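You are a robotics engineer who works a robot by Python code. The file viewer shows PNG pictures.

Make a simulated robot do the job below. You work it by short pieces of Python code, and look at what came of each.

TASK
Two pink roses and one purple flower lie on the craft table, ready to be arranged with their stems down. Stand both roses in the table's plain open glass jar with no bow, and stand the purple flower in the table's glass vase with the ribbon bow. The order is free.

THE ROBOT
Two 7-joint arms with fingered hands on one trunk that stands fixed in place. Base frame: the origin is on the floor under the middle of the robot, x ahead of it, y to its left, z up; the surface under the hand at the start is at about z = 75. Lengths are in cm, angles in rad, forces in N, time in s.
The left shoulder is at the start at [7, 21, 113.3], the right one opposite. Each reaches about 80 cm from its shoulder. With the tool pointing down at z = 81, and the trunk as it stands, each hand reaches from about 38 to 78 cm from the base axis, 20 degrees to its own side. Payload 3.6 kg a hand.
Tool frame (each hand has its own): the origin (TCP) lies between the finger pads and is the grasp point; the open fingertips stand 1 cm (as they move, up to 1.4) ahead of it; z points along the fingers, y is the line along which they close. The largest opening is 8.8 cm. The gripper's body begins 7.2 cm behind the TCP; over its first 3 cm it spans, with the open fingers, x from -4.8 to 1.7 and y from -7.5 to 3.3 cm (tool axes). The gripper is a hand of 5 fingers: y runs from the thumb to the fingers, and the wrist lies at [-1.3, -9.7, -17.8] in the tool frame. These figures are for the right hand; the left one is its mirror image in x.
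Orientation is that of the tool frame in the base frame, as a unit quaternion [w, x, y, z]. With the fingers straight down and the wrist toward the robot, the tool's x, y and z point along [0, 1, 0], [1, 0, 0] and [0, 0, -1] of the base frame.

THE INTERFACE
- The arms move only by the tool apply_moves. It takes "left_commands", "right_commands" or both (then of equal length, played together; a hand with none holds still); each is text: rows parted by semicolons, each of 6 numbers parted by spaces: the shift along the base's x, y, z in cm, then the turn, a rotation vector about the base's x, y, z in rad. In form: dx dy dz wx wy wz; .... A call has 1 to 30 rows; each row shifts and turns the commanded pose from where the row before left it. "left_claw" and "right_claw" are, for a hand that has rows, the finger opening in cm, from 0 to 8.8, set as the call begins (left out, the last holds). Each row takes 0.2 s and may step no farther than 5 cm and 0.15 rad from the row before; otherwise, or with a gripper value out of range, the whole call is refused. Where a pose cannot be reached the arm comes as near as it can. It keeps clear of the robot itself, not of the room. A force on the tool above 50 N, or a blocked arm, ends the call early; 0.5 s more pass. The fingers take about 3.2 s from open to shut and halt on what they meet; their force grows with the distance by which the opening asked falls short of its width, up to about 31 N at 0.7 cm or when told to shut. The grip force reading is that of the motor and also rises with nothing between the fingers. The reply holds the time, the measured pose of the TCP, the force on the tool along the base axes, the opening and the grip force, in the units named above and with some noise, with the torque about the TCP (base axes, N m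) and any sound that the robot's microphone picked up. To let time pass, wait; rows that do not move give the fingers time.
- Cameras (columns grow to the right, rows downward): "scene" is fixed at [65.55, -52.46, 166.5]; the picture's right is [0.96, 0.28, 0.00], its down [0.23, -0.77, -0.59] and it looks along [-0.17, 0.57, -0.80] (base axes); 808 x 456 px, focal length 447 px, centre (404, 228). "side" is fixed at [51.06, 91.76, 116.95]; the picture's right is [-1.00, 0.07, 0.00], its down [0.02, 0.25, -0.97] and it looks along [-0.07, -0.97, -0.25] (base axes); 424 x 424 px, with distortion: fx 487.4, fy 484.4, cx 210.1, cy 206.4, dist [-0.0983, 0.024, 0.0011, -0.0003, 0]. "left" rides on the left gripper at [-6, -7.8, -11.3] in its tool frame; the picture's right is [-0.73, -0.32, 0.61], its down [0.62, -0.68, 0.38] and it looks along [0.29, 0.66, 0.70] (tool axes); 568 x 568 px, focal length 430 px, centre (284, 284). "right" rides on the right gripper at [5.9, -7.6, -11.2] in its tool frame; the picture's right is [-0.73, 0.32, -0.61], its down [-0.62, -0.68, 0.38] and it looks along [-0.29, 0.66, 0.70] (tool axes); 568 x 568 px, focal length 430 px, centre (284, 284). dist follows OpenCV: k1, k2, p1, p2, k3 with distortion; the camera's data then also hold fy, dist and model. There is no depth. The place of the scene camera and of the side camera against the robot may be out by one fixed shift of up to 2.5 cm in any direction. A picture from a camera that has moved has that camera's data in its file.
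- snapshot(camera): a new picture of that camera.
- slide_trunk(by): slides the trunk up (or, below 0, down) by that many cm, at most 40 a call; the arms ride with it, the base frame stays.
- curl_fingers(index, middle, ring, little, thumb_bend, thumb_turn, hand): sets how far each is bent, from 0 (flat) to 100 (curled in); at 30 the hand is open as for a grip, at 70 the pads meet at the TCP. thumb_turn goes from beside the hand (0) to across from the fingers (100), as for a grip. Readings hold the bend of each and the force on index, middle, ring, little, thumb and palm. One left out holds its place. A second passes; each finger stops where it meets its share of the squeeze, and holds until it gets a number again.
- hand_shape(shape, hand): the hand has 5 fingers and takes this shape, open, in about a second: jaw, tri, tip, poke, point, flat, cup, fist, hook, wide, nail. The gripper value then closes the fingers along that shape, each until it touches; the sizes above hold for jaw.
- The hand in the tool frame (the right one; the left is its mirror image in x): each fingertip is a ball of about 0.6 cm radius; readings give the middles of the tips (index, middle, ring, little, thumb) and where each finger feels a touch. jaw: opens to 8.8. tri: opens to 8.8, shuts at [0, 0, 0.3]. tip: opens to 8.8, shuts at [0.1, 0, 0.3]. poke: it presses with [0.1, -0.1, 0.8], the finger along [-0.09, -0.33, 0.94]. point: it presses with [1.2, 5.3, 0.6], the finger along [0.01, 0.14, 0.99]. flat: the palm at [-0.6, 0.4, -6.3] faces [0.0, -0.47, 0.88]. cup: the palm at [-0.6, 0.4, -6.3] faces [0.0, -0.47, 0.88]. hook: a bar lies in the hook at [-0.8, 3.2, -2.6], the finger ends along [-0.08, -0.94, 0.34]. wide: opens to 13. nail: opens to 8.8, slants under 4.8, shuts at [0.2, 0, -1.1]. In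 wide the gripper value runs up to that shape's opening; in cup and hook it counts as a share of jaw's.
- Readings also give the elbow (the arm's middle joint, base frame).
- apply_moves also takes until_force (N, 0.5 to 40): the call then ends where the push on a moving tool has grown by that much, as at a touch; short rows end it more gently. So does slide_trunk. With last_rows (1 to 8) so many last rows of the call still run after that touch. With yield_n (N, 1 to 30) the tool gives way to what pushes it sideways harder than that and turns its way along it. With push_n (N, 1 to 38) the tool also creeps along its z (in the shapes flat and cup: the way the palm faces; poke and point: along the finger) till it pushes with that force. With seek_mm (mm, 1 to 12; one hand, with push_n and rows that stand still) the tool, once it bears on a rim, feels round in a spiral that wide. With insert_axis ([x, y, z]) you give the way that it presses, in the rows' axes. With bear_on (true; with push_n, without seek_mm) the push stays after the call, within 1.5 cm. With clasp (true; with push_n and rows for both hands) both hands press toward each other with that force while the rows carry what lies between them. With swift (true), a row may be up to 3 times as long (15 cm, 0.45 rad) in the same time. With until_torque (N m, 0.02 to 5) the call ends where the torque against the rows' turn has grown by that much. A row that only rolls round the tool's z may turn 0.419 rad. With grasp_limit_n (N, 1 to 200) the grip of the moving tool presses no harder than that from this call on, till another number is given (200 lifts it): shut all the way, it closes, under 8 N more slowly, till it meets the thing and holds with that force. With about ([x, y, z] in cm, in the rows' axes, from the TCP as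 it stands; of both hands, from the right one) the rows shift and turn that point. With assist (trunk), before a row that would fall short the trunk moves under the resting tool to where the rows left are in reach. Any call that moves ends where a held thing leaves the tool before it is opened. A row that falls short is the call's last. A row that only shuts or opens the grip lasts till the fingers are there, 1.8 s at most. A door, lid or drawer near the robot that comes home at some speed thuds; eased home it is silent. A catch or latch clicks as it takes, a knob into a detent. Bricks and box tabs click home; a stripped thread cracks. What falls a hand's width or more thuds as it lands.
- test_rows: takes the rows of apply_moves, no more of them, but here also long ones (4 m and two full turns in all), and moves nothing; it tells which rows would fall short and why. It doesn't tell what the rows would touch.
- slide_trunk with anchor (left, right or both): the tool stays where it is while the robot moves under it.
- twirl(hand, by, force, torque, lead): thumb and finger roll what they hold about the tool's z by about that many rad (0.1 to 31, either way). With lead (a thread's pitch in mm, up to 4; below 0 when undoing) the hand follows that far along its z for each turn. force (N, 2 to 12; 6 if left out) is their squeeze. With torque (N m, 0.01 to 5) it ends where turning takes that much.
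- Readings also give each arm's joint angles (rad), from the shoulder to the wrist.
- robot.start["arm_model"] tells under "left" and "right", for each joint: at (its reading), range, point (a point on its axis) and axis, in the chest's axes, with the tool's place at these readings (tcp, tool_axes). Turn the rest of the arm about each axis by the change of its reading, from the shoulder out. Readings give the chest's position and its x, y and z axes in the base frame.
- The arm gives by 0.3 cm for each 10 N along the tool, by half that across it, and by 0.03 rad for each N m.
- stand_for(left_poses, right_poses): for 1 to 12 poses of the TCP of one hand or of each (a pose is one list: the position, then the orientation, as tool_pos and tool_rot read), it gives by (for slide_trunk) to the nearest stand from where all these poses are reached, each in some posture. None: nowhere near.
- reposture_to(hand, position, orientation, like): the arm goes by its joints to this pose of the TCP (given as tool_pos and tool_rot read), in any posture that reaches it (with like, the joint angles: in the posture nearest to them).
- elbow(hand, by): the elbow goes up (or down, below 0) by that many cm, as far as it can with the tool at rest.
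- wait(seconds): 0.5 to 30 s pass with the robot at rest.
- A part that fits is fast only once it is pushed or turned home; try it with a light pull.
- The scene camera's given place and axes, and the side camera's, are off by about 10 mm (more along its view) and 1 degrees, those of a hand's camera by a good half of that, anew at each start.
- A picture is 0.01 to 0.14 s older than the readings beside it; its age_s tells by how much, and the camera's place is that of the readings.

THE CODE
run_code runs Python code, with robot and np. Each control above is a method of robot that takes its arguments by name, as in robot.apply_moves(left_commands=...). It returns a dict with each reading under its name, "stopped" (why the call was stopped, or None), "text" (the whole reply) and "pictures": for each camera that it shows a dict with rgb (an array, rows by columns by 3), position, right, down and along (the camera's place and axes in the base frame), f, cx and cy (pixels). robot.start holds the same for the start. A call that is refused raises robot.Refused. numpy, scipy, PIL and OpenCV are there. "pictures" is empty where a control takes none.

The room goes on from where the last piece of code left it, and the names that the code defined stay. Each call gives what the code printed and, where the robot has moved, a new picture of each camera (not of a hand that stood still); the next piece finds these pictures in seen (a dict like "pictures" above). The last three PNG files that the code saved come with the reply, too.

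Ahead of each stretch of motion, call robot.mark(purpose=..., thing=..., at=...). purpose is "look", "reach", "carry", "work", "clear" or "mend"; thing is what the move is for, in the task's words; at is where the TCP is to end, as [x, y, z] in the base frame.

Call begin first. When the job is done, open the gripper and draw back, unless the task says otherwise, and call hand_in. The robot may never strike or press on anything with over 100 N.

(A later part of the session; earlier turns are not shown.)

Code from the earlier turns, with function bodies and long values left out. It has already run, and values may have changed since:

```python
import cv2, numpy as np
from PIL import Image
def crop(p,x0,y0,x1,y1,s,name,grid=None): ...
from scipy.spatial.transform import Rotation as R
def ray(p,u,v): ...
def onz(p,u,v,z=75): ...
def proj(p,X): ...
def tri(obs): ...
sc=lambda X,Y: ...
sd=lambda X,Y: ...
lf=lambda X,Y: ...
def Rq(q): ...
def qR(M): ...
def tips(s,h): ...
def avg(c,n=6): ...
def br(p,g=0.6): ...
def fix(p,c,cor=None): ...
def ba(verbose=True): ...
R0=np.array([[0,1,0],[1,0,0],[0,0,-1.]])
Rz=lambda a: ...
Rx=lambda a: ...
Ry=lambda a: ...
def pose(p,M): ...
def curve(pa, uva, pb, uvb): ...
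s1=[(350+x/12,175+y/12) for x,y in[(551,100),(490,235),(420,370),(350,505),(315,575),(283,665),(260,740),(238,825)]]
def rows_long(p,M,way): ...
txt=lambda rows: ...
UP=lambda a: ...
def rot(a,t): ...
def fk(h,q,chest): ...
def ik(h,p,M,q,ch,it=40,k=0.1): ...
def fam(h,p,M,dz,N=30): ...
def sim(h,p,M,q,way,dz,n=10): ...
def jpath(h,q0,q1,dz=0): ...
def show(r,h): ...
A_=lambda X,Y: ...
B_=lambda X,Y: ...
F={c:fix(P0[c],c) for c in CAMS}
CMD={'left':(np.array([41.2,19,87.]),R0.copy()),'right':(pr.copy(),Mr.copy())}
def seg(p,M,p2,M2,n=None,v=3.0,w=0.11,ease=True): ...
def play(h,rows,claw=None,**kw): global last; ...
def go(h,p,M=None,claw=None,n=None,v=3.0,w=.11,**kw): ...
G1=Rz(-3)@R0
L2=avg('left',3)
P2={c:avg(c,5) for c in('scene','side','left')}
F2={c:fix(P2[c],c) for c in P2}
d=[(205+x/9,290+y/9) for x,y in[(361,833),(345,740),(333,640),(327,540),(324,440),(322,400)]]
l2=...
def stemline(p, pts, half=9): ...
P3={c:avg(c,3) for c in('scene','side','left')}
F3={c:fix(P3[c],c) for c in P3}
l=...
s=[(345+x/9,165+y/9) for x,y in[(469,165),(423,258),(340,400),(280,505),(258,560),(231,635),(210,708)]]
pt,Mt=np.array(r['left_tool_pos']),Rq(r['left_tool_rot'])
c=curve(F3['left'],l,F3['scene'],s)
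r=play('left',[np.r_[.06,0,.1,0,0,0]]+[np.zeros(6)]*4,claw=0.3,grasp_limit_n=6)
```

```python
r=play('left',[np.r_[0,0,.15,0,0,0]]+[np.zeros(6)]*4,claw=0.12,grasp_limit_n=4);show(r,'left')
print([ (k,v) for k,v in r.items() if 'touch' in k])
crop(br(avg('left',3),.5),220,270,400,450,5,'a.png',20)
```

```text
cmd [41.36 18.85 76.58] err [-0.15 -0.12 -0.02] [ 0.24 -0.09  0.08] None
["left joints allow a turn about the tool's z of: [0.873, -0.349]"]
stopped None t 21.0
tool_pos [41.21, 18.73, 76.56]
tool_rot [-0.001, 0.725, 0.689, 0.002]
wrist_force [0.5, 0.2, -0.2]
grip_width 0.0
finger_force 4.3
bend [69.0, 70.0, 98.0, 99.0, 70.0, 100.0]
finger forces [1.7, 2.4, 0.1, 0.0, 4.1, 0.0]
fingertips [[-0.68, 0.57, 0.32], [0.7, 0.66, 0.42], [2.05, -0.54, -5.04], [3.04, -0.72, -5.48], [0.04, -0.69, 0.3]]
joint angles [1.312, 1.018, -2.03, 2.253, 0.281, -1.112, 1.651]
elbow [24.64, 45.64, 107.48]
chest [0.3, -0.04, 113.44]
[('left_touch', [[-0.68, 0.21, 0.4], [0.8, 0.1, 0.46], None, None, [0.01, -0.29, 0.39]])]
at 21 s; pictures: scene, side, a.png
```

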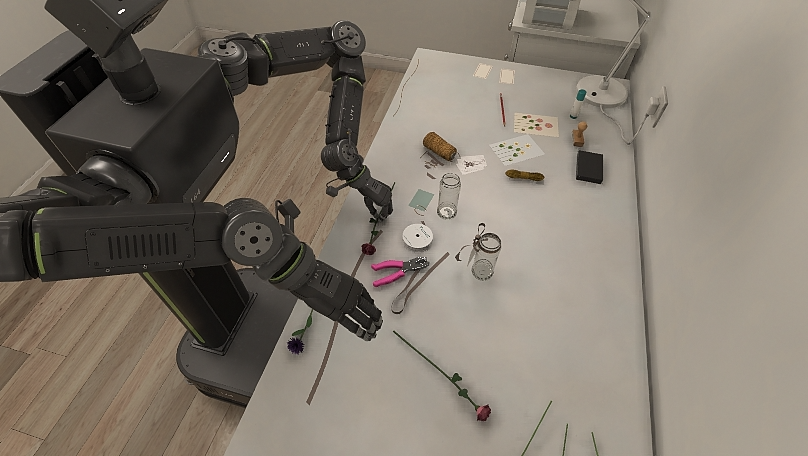

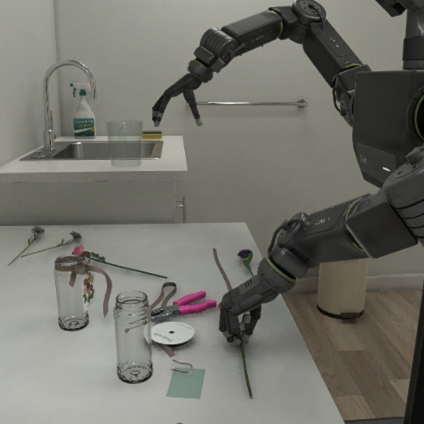

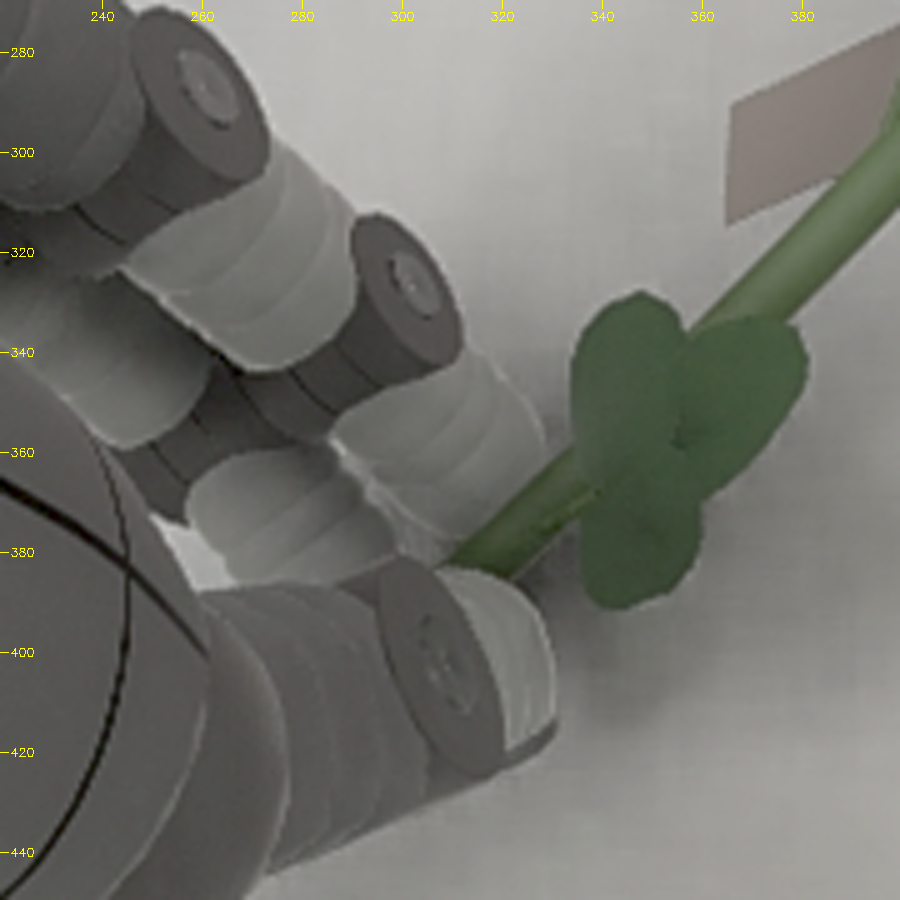

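```python
def show(r,h):
    print('stopped',r['stopped'],'t',r['clock'])
    for k in('tool_pos','wrist_force','mean force','grip_width','finger_force','bend','finger forces','fingertips','touch','joint angles','elbow'): print(k,r.get(h+'_'+k))
    print('chest',r['chest position'])
robot.mark(purpose='carry',thing='first pink rose',at=[58.2,26.1,91])
r=play('left',[np.r_[0,0,z,0,0,0] for z in(.4,.7,.9,1,1)]);show(r,'left')
for yaw in(10,20,30,40,50):
    way=[([46,21,90],R.from_rotvec(.3*R.from_matrix(UP(yaw)@G1.T).as_rotvec()).as_matrix()@G1),([58.2,26,105],UP(yaw)),([58.2,26,90.5],UP(yaw))]
    print(yaw,robot.test_rows(left_commands=txt(rows_long(*CMD['left'],way)))['text'])
```

```text
cmd [41.36 18.85 80.58] err [ 0.02 -0.06  0.02] [ 0.24 -0.09  0.08] None
["left joints allow a turn about the tool's z of: [0.873, -1.396]"]
stopped None t 22.6
tool_pos [41.38, 18.79, 80.6]
wrist_force [0.2, 0.3, 0.7]
mean force None
grip_width 0.0
finger_force 2.7
bend [70.0, 71.0, 100.0, 100.0, 70.0, 100.0]
finger forces [0.0, 0.0, 0.0, 0.0, 0.0, 0.0]
fingertips [[-0.71, 0.5, 0.31], [0.7, 0.36, 0.33], [2.1, -0.49, -5.19], [3.07, -0.55, -5.7], [-0.07, -0.32, 0.2]]
touch None
joint angles [1.389, 1.066, -1.984, 2.339, 0.396, -1.161, 1.583]
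elbow [23.84, 46.55, 109.07]
chest [0.31, -0.04, 113.44]
10 every row is in reach
left fingertips at the last pose, as now bent (base frame): [[58.7, 25.8, 91.2], [58.6, 25.8, 89.8], [56.8, 31.0, 88.4], [56.6, 31.5, 87.4], [57.9, 25.8, 90.5]]
20 every row is in reach
left fingertips at the last pose, as now bent (base frame): [[58.8, 25.9, 91.2], [58.7, 25.9, 89.8], [55.9, 30.7, 88.4], [55.7, 31.2, 87.4], [58.0, 25.7, 90.5]]
30 every row is in reach
left fingertips at the last pose, as now bent (base frame): [[58.8, 26.0, 91.2], [58.7, 25.9, 89.8], [55.1, 30.3, 88.4], [54.8, 30.6, 87.4], [58.0, 25.7, 90.5]]
40 every row is in reach
left fingertips at the last pose, as now bent (base frame): [[58.8, 26.1, 91.2], [58.7, 26.0, 89.8], [54.5, 29.7, 88.4], [54.1, 30.0, 87.4], [58.1, 25.7, 90.5]]
50 every row is in reach
left fingertips at the last pose, as now bent (base frame): [[58.7, 26.2, 91.2], [58.7, 26.1, 89.8], [53.9, 29.0, 88.4], [53.4, 29.2, 87.4], [58.1, 25.6, 90.5]]
at 23 s; pictures: scene, left, side
```

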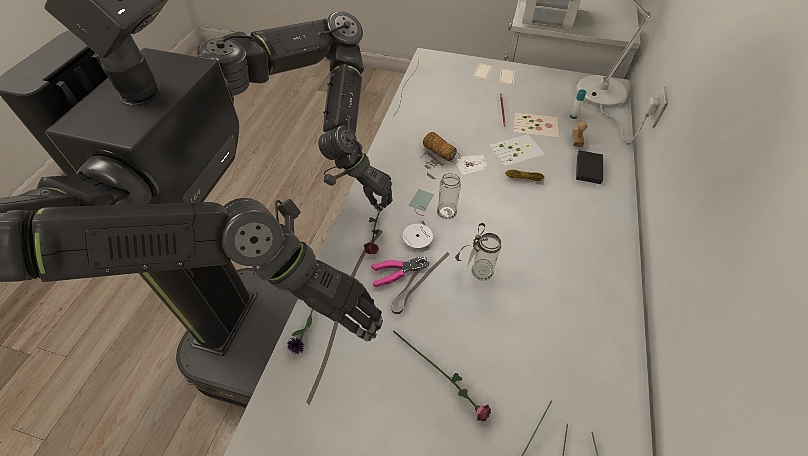

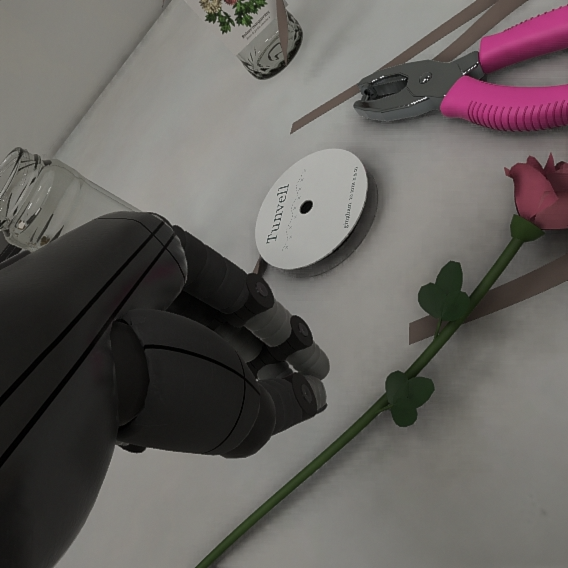

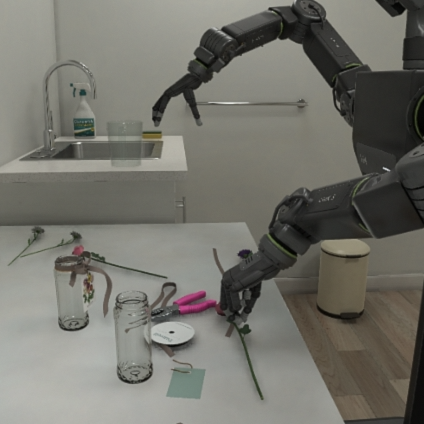

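```python
P4={c:avg(c,5) for c in('scene','side','left')};F4={c:fix(P4[c],c) for c in P4}
crop(br(P4['left'],.6),370,140,568,440,4,'a.png',20)
crop(br(P4['scene'],.6),345,185,405,265,12,'c.png',10)
crop(br(P4['side'],.6),205,290,285,410,8,'b.png',10)
```

```text
at 23 s; pictures: a.png, c.png, b.png
```

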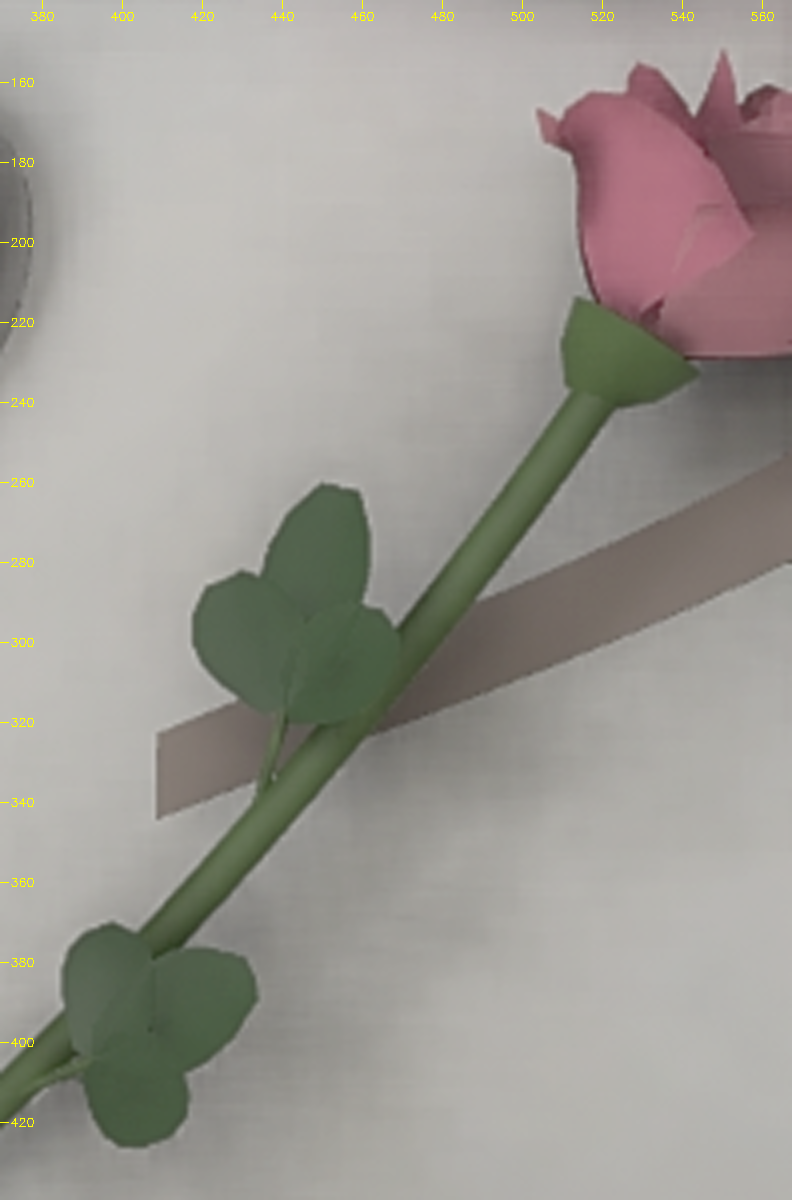

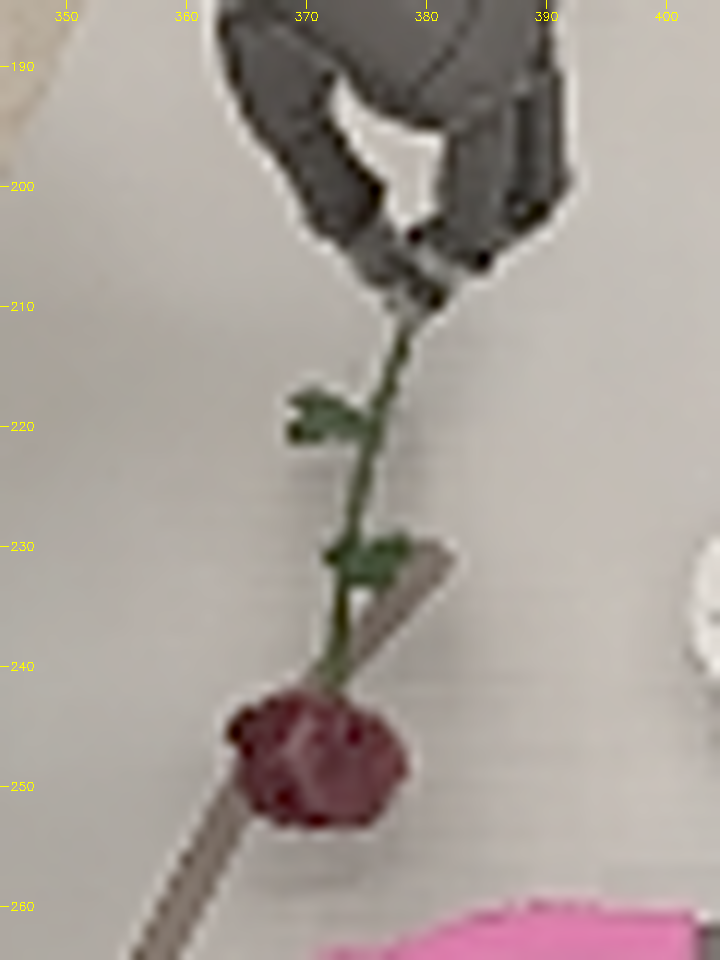

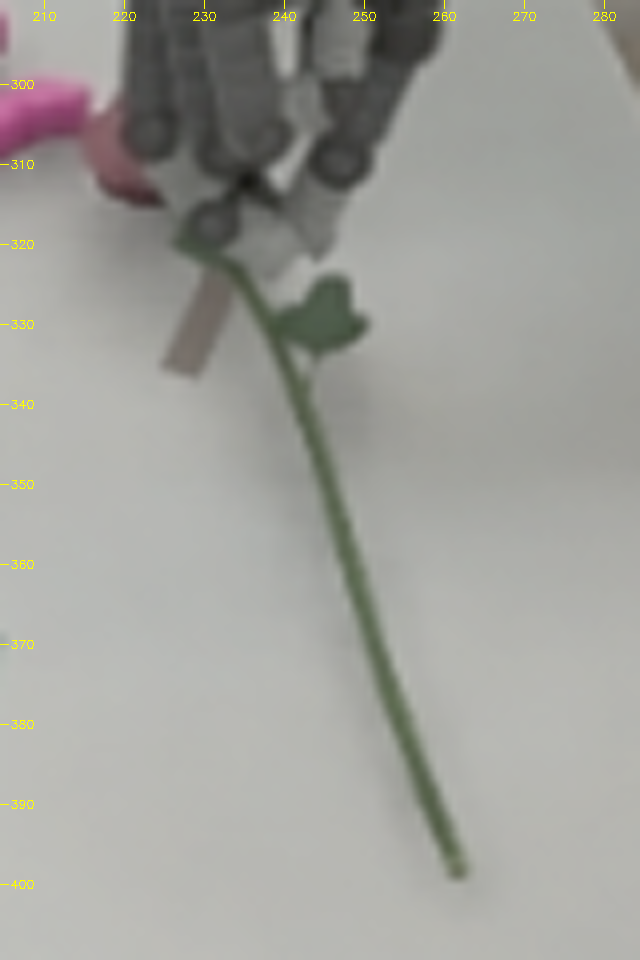

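```python
l=[(205,563),(260,513),(320,461),(372,412)]+[(370+x/4,140+y/4) for x,y in[(170,928),(270,815),(340,735),(415,640),(470,570),(530,487),(595,398)]]
s=[(345+x/12,185+y/12) for x,y in[(403,330),(375,420),(352,520),(341,610),(335,660),(330,690)]]
d=[(205+x/8,290+y/8) for x,y in[(459,873),(400,730),(360,590),(325,470),(295,380),(268,315),(238,270)]]
print(curve(F4['left'],l[3:],F4['scene'],s));print(curve(F4['left'],l[:7],F4['side'],d))
print('leaf tip',tri([(F4['left'],370+345/4,140+485/4),(F4['scene'],345+385/12,185+590/12)]),onz(F4['left'],370+345/4,140+485/4,77.2),onz(F4['left'],370+398/4,140+645/4,77.2))
print('end',onz(F4['side'],*d[0],75.25))
```

```text
[[40.89 18.45 76.34  0.  ]
 [41.14 16.14 76.39  0.  ]
 [41.35 14.68 76.53  0.  ]
 [41.55 13.69 76.5   0.  ]
 [41.79 12.59 76.57  0.  ]
 [41.97 11.79 76.62  0.  ]
 [42.18 10.9  76.74  0.  ]
 [42.37  9.96 76.9   0.  ]]
[[40.46 29.91 75.45  0.01]
 [40.62 25.68 75.78  0.  ]
 [40.73 21.69 76.02  0.  ]
 [40.92 18.47 76.28  0.  ]
 [41.13 16.14 76.42  0.01]
 [41.37 14.69 76.47  0.  ]
 [41.56 13.69 76.47  0.01]]
leaf tip (array([42.91, 12.12, 77.72]), array([0.04, 0.04])) [43.19 12.06 77.2 ] [41.55 12.74 77.2 ]
end [40.09 33.52 75.25]
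at 23 s; pictures: none, as the robot has not moved
```

```python
from scipy.interpolate import PchipInterpolator
def path(h,way,v=3.0,w=.11,n=None):
    p0,M0=CMD[h]; Ps=np.array([p0]+[a for a,b in way],float); Ms=[M0]+[b for a,b in way]
    Rv=np.array([R.from_matrix(M@M0.T).as_rotvec() for M in Ms])
    d=[max(np.linalg.norm(Ps[i+1]-Ps[i])/v,R.from_matrix(Ms[i+1]@Ms[i].T).magnitude()/w,1e-3) for i in range(len(way))]
    t=np.r_[0,np.cumsum(d)]
    if n is None:n=int(np.ceil(t[-1]))+2
    k=np.ones(n)
    if n>=5:k[[0,-1]]=.35;k[[1,-2]]=.75
    ts=np.r_[0,np.cumsum(k)]/k.sum()*t[-1]
    pp=PchipInterpolator(t,Ps)(ts);rr=R.from_rotvec(PchipInterpolator(t,Rv)(ts))
    return [np.r_[pp[i+1]-pp[i],(rr[i+1]*rr[i].inv()).as_rotvec()] for i in range(n)]
G1=Rz(12.5)@R0
robot.mark(purpose='mend',thing='first pink rose',at=[42.1,11.3,76.9])
r=play('left',path('left',[([42.0,12.3,80.2],Rz(11)@R0),([42.12,11.35,78.8],G1),([42.14,11.35,76.92],G1)],v=1.3),claw=1.6);show(r,'left')
P5={c:avg(c,4) for c in('scene','side','left')};F5={c:fix(P5[c],c) for c in P5}
crop(br(P5['left'],.5),220,270,400,450,5,'a.png',20)
crop(br(P5['scene'],.6),345,175,415,265,10,'c.png',10)
```

```text
cmd [42.14 11.35 76.92] err [-0.08  0.08 -0.04] [ 0.05  0.25 -0.25] None
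["left joints allow a turn about the tool's z of: [1.222, -1.047]"]
stopped None t 25.2
tool_pos [42.06, 11.43, 76.88]
wrist_force [-0.1, 0.3, 0.8]
mean force None
grip_width 1.57
finger_force 0.0
bend [63.0, 63.0, 95.0, 96.0, 63.0, 100.0]
finger forces [0.0, 0.0, 0.0, 0.0, 0.0, 0.0]
fingertips [[-0.64, 1.4, 0.25], [0.64, 1.42, 0.27], [2.06, -0.63, -4.7], [3.04, -0.71, -5.26], [-0.01, -1.5, 0.35]]
touch None
joint angles [1.52, 0.562, -2.217, 2.178, 0.508, -1.381, 2.182]
elbow [33.91, 35.24, 110.19]
chest [0.35, -0.1, 113.3]
at 25 s; pictures: scene, left, side, a.png, c.png
```

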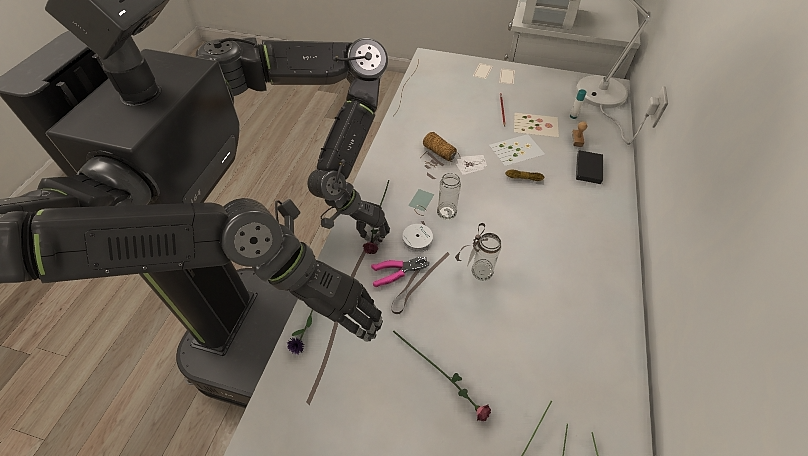

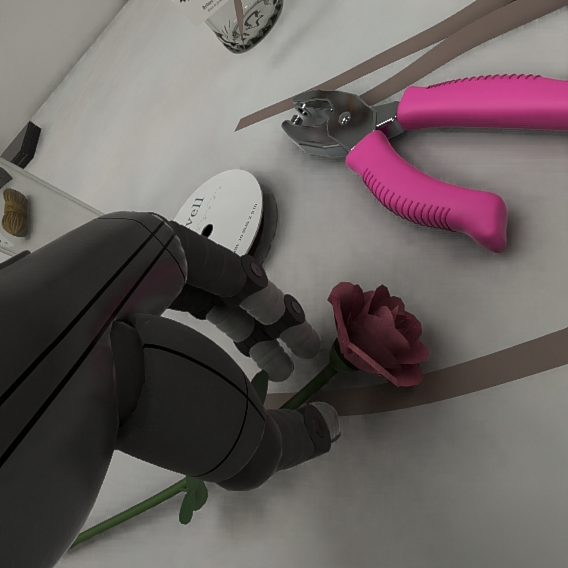

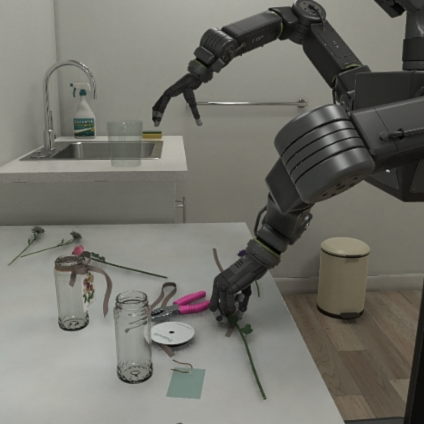

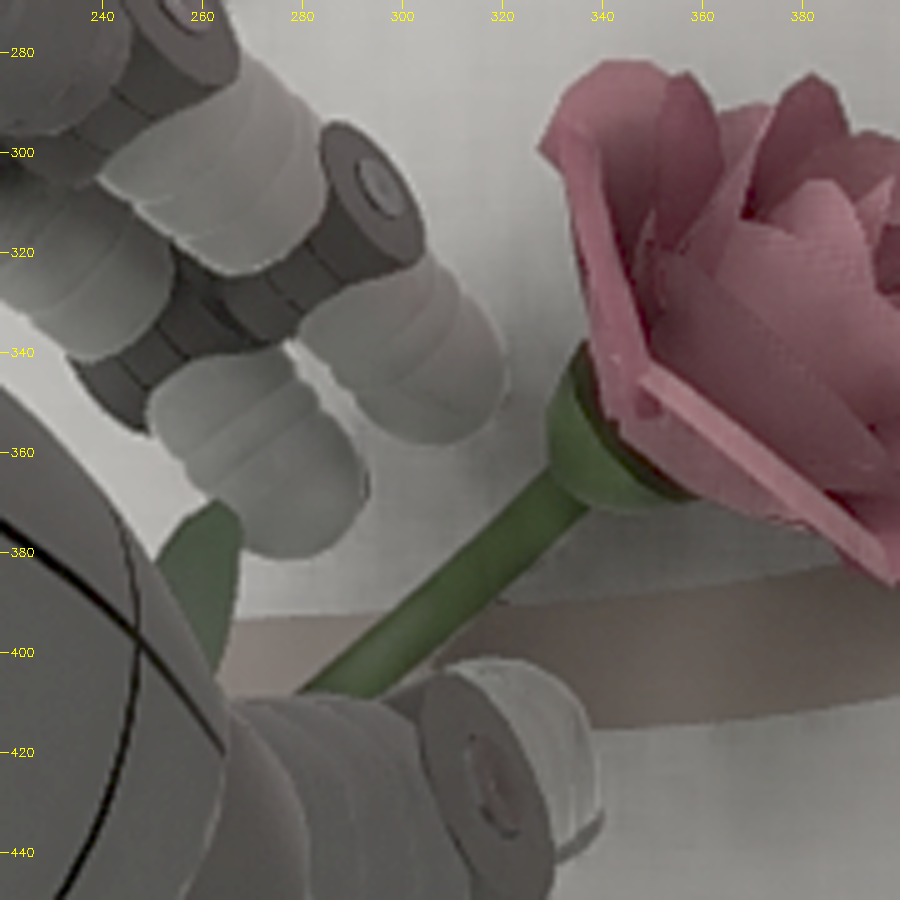

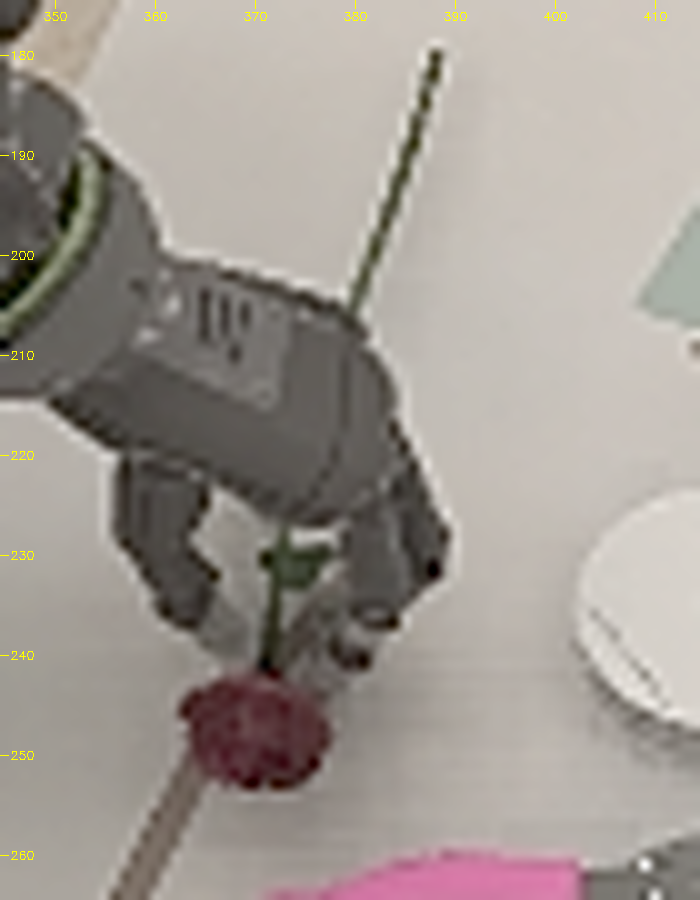

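```python
l=[(220+x/5,270+y/5) for x,y in[(345,688),(420,622),(490,558),(565,492)]]
s=[(345+x/10,175+y/10) for x,y in[(284,525),(277,590),(272,630),(269,670),(268,690)]]
pt,Mt=np.array(r['left_tool_pos']),Rq(r['left_tool_rot'])
c=curve(F5['left'],l,F5['scene'],s);print(np.c_[c,(c[:,:3]-pt)@Mt])
print(tri([(F5['left'],*l[-1]),(F4['left'],370+595/4,140+398/4)]))
crop(br(P5['side'],.5),205,280,285,410,8,'b.png',10)
```

```text
[[41.67 11.98 76.52  0.    0.62 -0.26  0.36]
 [41.86 11.21 76.59  0.   -0.17 -0.24  0.29]
 [42.04 10.52 76.66  0.   -0.89 -0.21  0.22]
 [42.23  9.82 76.69  0.   -1.61 -0.18  0.19]]
(array([42.41,  9.9 , 76.6 ]), array([0.12, 0.12]))
at 25 s; pictures: b.png
```

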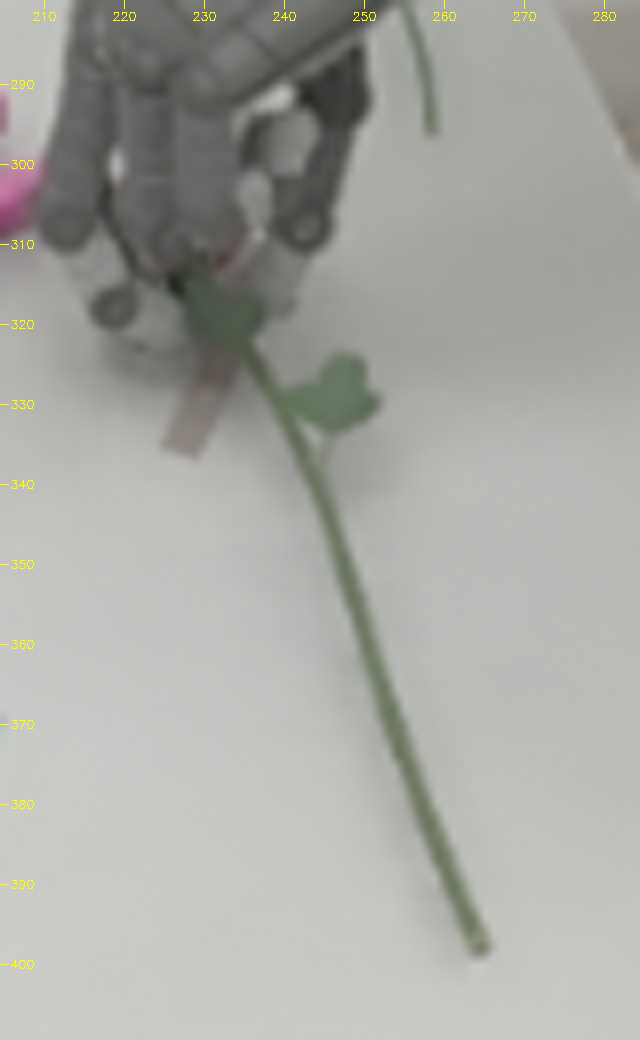

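```python
r=play('left',[np.r_[-.17,-.04,-.07,0,0,0]]+[np.zeros(6)]*3,claw=0.14,grasp_limit_n=4);show(r,'left')
A1=robot.snapshot(camera='left')['pictures']['left']
def touch(h,n=6):
    L=[robot.snapshot(camera=h) for i in range(n)]
    out=[]
    if h+'_touch' not in L[0]: print('keys',[k for k in L[0]]);return
    for i in range(5):
        t=[l[h+'_touch'][i] for l in L if l.get(h+'_touch') and l[h+'_touch'][i]]
        out.append(np.mean(t,0) if t else None)
    print('touch',out);print('tips',np.mean([l[h+'_fingertips'] for l in L],0)[[0,1,4]].tolist(),np.mean([l[h+'_finger forces'] for l in L],0))
touch('left')
r=robot.wait(seconds=1.0);show(r,'left')
A2=robot.snapshot(camera='left')['pictures']['left']
Image.fromarray(cv2.resize(np.hstack([br(a,.5)['rgb'][290:450,240:400] for a in(A1,A2)]),None,fx=4,fy=4,interpolation=cv2.INTER_CUBIC)).save('a.png')
```

```text
cmd [41.97 11.31 76.85] err [ 0.03 -0.06  0.03] [ 0.05  0.25 -0.25] None
["left joints allow a turn about the tool's z of: [1.222, -0.873]"]
stopped None t 26.6
tool_pos [42.0, 11.25, 76.88]
wrist_force [0.0, 0.8, 0.3]
mean force [0.22, 0.06, 0.37]
grip_width 0.0
finger_force 4.3
bend [69.0, 69.0, 97.0, 98.0, 70.0, 100.0]
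finger forces [1.9, 2.7, 0.1, 0.0, 4.3, 0.1]
fingertips [[-0.79, 0.66, 0.37], [0.64, 0.58, 0.4], [2.07, -0.47, -4.98], [2.99, -0.73, -5.36], [-0.01, -0.66, 0.32]]
touch [[-0.75, 0.26, 0.32], [0.73, 0.17, 0.42], None, None, [-0.02, -0.17, 0.37]]
joint angles [1.517, 0.56, -2.217, 2.178, 0.504, -1.384, 2.183]
elbow [34.0, 35.61, 110.25]
chest [0.35, -0.1, 113.3]
keys ['stopped', 'text', 'taken', 'pictures']
stopped None t 27.6
tool_pos [42.0, 11.25, 76.88]
wrist_force [-0.2, -0.2, 0.2]
mean force [-0.02, -0.15, 0.77]
grip_width 0.0
finger_force 4.1
bend [69.0, 70.0, 100.0, 100.0, 70.0, 100.0]
finger forces [1.9, 2.8, 0.0, 0.0, 4.5, 0.0]
fingertips [[-0.79, 0.66, 0.37], [0.64, 0.58, 0.4], [2.03, -0.48, -5.23], [2.98, -0.47, -5.71], [-0.01, -0.66, 0.32]]
touch [[-0.88, 0.22, 0.32], [0.8, 0.18, 0.44], None, None, [0.04, -0.23, 0.34]]
joint angles [1.517, 0.56, -2.217, 2.178, 0.504, -1.384, 2.183]
elbow [34.0, 35.61, 110.25]
chest [0.35, -0.1, 113.3]
at 28 s; pictures: scene, left, side, a.png
```

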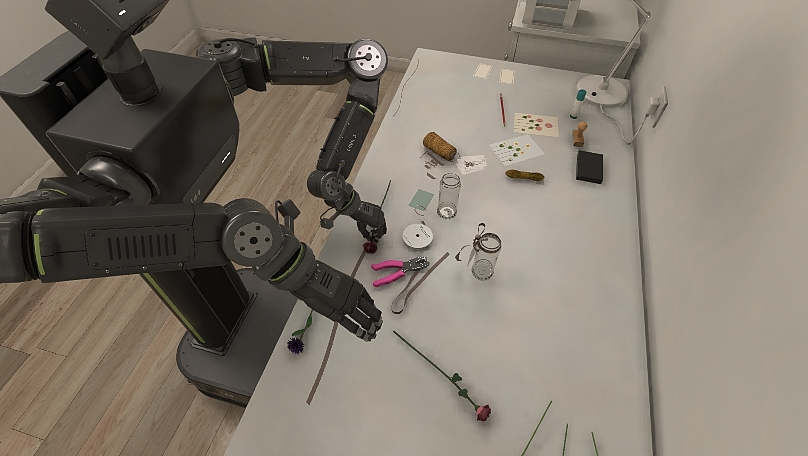

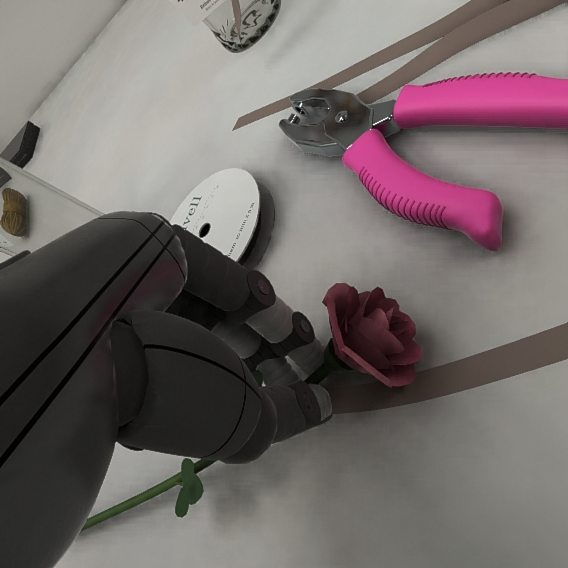

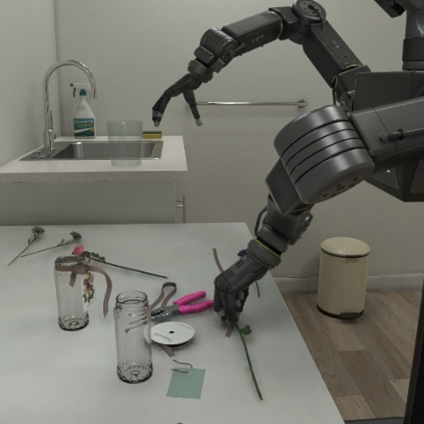

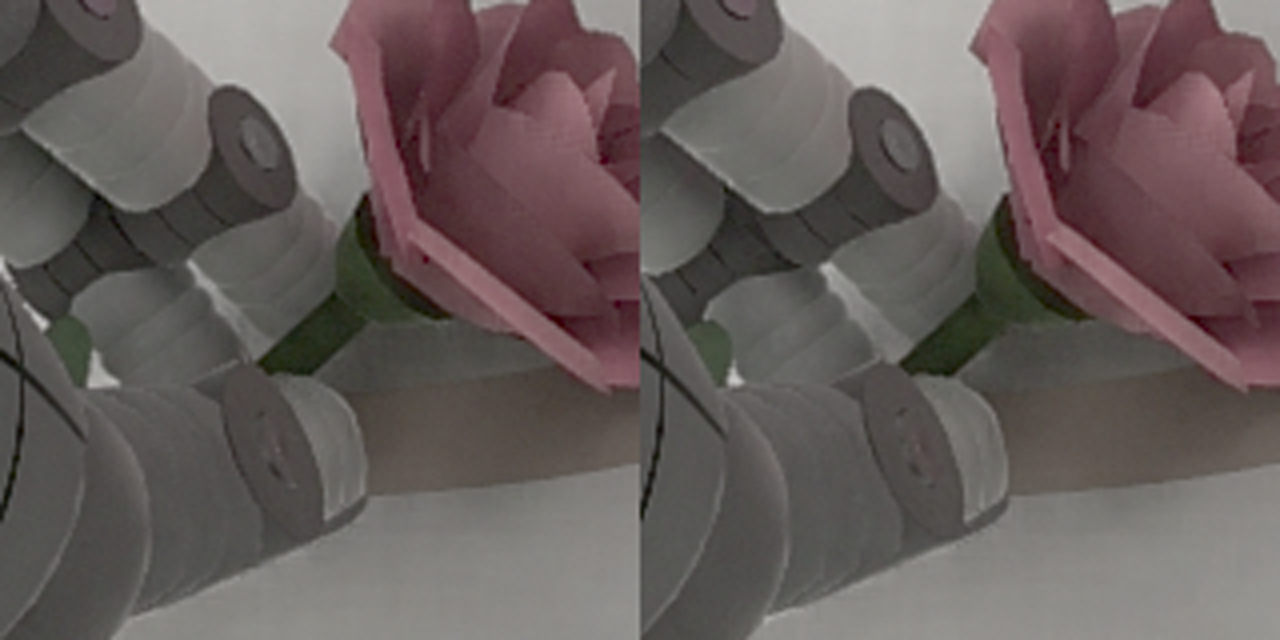

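```python
E1=np.array([40.1,33.5,75.25]);p0,M0=CMD['left']
dv=p0-E1;ax=np.cross(dv,[0,0,1]);ax/=np.linalg.norm(ax)
def piv(a,p0=p0,M0=M0,E=E1,ax=ax):
    Q=R.from_rotvec(ax*np.radians(a)).as_matrix();return E+Q@(p0-E),Q@M0
for yaw in(20,35,50):
    way=[piv(a) for a in(15,30,45)]+[(piv(62)[0]+[4,0,5],Rz((yaw-12)*.3)@piv(62)[1]),([54,25,111.5],UP(yaw)),([58.2,26,112],UP(yaw)),([58.2,26,98],UP(yaw))]
    print(yaw,robot.test_rows(left_commands=txt(rows_long(*CMD['left'],way)))['text'].split('\n')[0])
    sim('left',p0,M0,r['left_joint angles'],way,0,5)
robot.mark(purpose='carry',thing='first pink rose',at=[58.2,26.1,98])
r=play('left',path('left',[piv(5),piv(10),piv(15)],v=1.3));show(r,'left')
A3=robot.snapshot(camera='left')['pictures']['left']
Image.fromarray(cv2.resize(np.hstack([br(a,.5)['rgb'][290:450,240:400] for a in(A2,A3)]),None,fx=4,fy=4,interpolation=cv2.INTER_CUBIC)).save('a.png')
```

```text
20 left hand would fall short: row 5 (row 5: joint 5 at its end (1 is at the shoulder); short by 3.2 cm and 0.122 rad; another posture of the arm reaches the last pose; with assist the robot looks for a place from which the rows are in reach)
   [41.87 12.48 82.56] q [ 1.59  0.85 -2.16  2.34  0.45 -1.17  2.17] err 0.00 mg 0.07 dq 0.06 el [ 29.  42. 112.] wr [ 32.  16. 100.]
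   [41.65 15.08 87.77] q [ 1.6   1.2  -2.04  2.43  0.5  -0.88  2.04] err 0.00 mg 0.08 dq 0.07 el [ 21.  49. 113.] wr [ 31.  23. 103.]
   [41.33 18.94 92.13] q [ 1.59  1.51 -1.96  2.41  0.78 -0.51  1.76] err 0.00 mg 0.08 dq 0.09 el [ 12.  51. 112.] wr [ 31.  31. 105.]
   [ 44.86  24.49 100.66] q [ 1.65  1.66 -1.81  2.21  1.85 -0.37  0.94] err 0.00 mg 0.14 dq 0.23 el [  7.  52. 113.] wr [ 33.  39. 109.]
   [ 54.   25.  111.5] q [ 0.72  1.44 -0.77  2.03  2.79 -0.03  0.24] err 1.34 mg 0.00 dq 0.53 el [ 12.  51. 110.] wr [ 39.  38. 110.]
   [ 58.2  26.  112. ] q [ 0.95  1.33 -0.94  1.86  2.44 -0.12  0.58] err 0.00 mg 0.19 dq 0.12 el [ 16.  50. 109.] wr [ 43.  39. 111.]
   [58.2 26.  98. ] q [ 0.27  0.97 -0.34  1.7   2.36 -0.28  0.21] err 0.00 mg 0.40 dq 0.23 el [14. 46. 97.] wr [43. 39. 97.]
35 left hand would fall short: row 5 (row 5: joint 7 at its end (1 is at the shoulder); short by 3.8 cm and 0.157 rad; another posture of the arm reaches the last pose; with assist the robot looks for a place from which the rows are in reach)
   [41.87 12.48 82.56] q [ 1.59  0.85 -2.16  2.34  0.45 -1.17  2.17] err 0.00 mg 0.07 dq 0.06 el [ 29.  42. 112.] wr [ 32.  16. 100.]
   [41.65 15.08 87.77] q [ 1.6   1.2  -2.04  2.43  0.5  -0.88  2.04] err 0.00 mg 0.08 dq 0.07 el [ 21.  49. 113.] wr [ 31.  23. 103.]
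   [41.33 18.94 92.13] q [ 1.59  1.51 -1.96  2.41  0.78 -0.51  1.76] err 0.00 mg 0.08 dq 0.09 el [ 12.  51. 112.] wr [ 31.  31. 105.]
   [ 44.86  24.49 100.66] q [ 1.63  1.67 -1.79  2.27  1.56 -0.35  1.26] err 0.00 mg 0.13 dq 0.17 el [  7.  52. 113.] wr [ 32.  38. 109.]
   [ 54.   25.  111.5] q [ 1.39  1.49 -1.5   2.22 -0.24 -0.42  3.  ] err 8.24 mg 0.00 dq 0.65 el [ 12.  51. 113.] wr [ 36.  34. 110.]
   [ 58.2  26.  112. ] q [ 0.71  1.3  -0.69  2.05  0.2  -0.35  2.75] err 5.38 mg 0.00 dq 0.40 el [ 15.  50. 107.] wr [ 40.  35. 111.]
   [58.2 26.  98. ] q [ 0.17  0.96 -0.33  1.9  -0.04 -0.16  2.57] err 0.00 mg 0.23 dq 0.17 el [13. 46. 96.] wr [40. 35. 97.]
50 left hand would fall short: row 5 (row 5: joint 7 at its end (1 is at the shoulder); short by 4.6 cm and 0.244 rad; another posture of the arm reaches the last pose; with assist the robot looks for a place from which the rows are in reach)
   [41.87 12.48 82.56] q [ 1.59  0.85 -2.16  2.34  0.45 -1.17  2.17] err 0.00 mg 0.07 dq 0.06 el [ 29.  42. 112.] wr [ 32.  16. 100.]
   [41.65 15.08 87.77] q [ 1.6   1.2  -2.04  2.43  0.5  -0.88  2.04] err 0.00 mg 0.08 dq 0.07 el [ 21.  49. 113.] wr [ 31.  23. 103.]
   [41.33 18.94 92.13] q [ 1.59  1.51 -1.96  2.41  0.78 -0.51  1.76] err 0.00 mg 0.08 dq 0.09 el [ 12.  51. 112.] wr [ 31.  31. 105.]
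   [ 44.86  24.49 100.66] q [ 1.63  1.69 -1.8   2.32  1.23 -0.36  1.6 ] err 0.00 mg 0.12 dq 0.09 el [  6.  52. 113.] wr [ 31.  37. 109.]
   [ 54.   25.  111.5] q [ 1.43  1.41 -1.54  2.35 -0.15 -0.89  3.  ] err 5.74 mg 0.00 dq 0.51 el [ 15.  51. 112.] wr [ 34.  29. 110.]
   [ 58.2  26.  112. ] q [ 0.78  1.24 -0.77  2.18 -0.01 -0.79  2.91] err 4.11 mg 0.00 dq 0.27 el [ 17.  49. 106.] wr [ 38.  30. 111.]
   [58.2 26.  98. ] q [ 0.14  0.86 -0.34  2.02 -0.39 -0.54  2.79] err 0.00 mg 0.07 dq 0.15 el [13. 44. 93.] wr [38. 30. 97.]
cmd [41.87 12.48 82.56] err [ 0.06 -0.1  -0.06] [ 0.05 -0.07 -0.21] None
["left joints allow a turn about the tool's z of: [6.283, -1.047]"]
stopped None t 29.5
tool_pos [41.93, 12.38, 82.5]
wrist_force [0.0, 0.6, -0.4]
mean force None
grip_width 0.0
finger_force 2.6
bend [70.0, 71.0, 99.0, 100.0, 70.0, 100.0]
finger forces [0.1, 0.1, 0.1, 0.0, 0.1, 0.0]
fingertips [[-0.77, 0.38, 0.29], [0.8, 0.5, 0.33], [2.03, -0.48, -5.23], [3.12, -0.57, -5.59], [0.03, -0.4, 0.16]]
touch None
joint angles [1.628, 0.845, -2.182, 2.356, 0.449, -1.175, 2.187]
elbow [29.06, 42.4, 112.75]
chest [0.24, -0.02, 113.07]
at 30 s; pictures: scene, left, side, a.png
```

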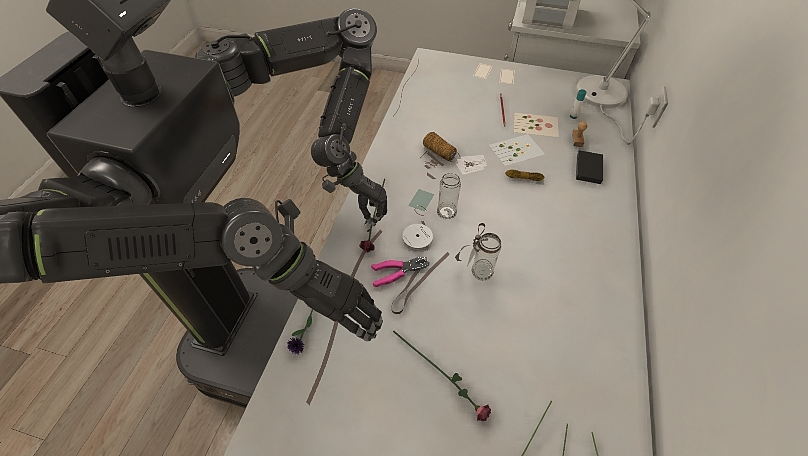

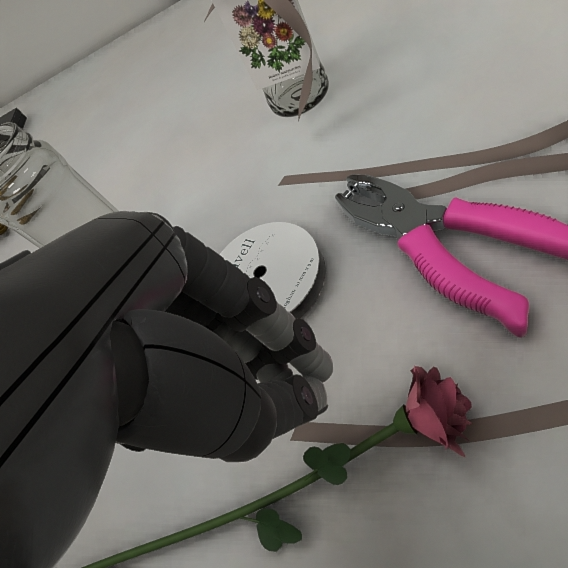

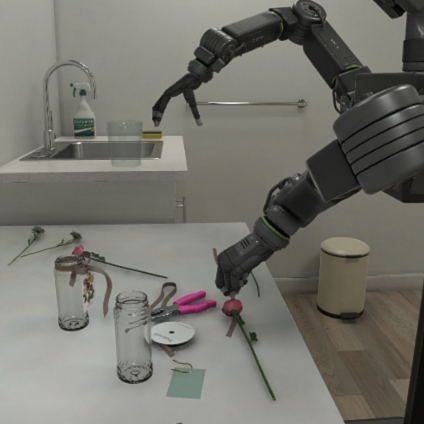

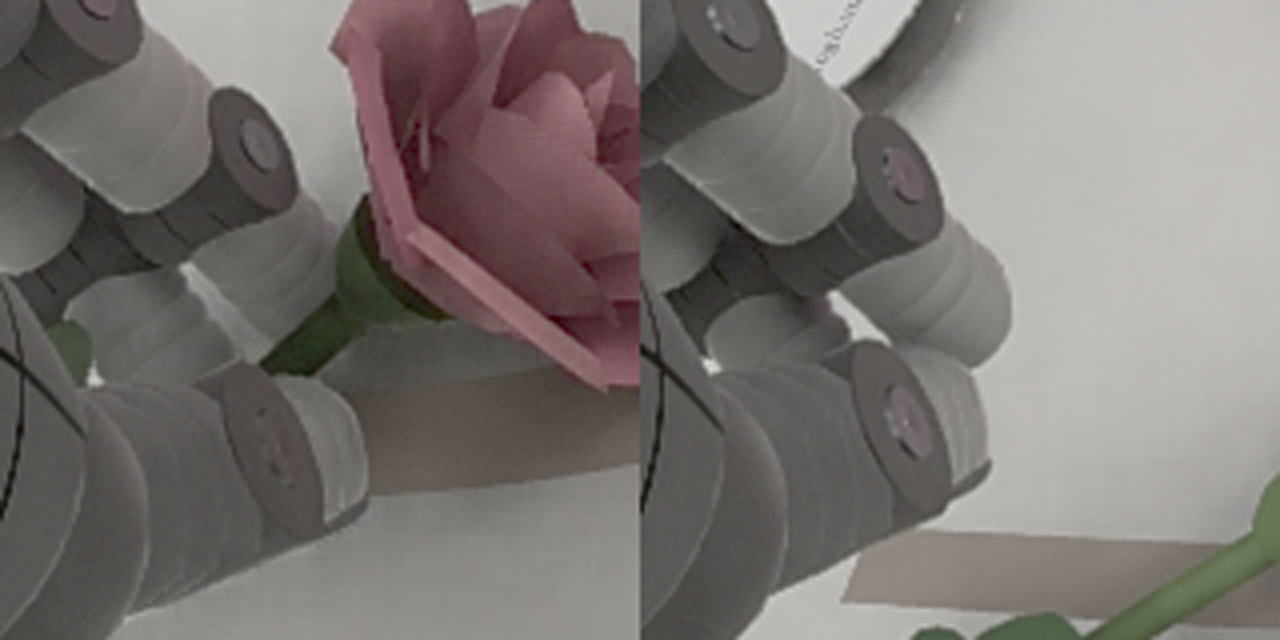

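```python
robot.mark(purpose='mend',thing='first pink rose',at=[41,13,76])
r=robot.hand_shape(shape='nail',hand='left');show(r,'left')
P6={c:avg(c,5) for c in('scene','side','left')};F6={c:fix(P6[c],c) for c in P6}
crop(br(P6['left'],.55),60,200,500,568,2.5,'a.png',20)
crop(br(P6['scene'],.6),345,170,415,265,10,'c.png',10)
crop(br(P6['side'],.5),195,240,295,410,7,'b.png',10)
```

```text
stopped None t 30.4
tool_pos [41.92, 12.38, 82.49]
wrist_force [-0.2, -0.3, -0.6]
mean force None
grip_width 7.95
finger_force 0.1
bend [33.0, 91.0, 96.0, 97.0, 34.0, 98.0]
finger forces [0.0, 0.0, 0.1, 0.0, 0.1, 0.0]
fingertips [[-0.24, 4.47, 0.31], [0.66, -0.49, -3.74], [2.11, -0.55, -4.87], [2.97, -0.71, -5.28], [-0.06, -4.72, 0.21]]
touch None
joint angles [1.627, 0.845, -2.182, 2.356, 0.449, -1.175, 2.187]
elbow [29.06, 42.4, 112.75]
chest [0.24, -0.02, 113.07]
at 31 s; pictures: scene, left, side, a.png, c.png, b.png
```

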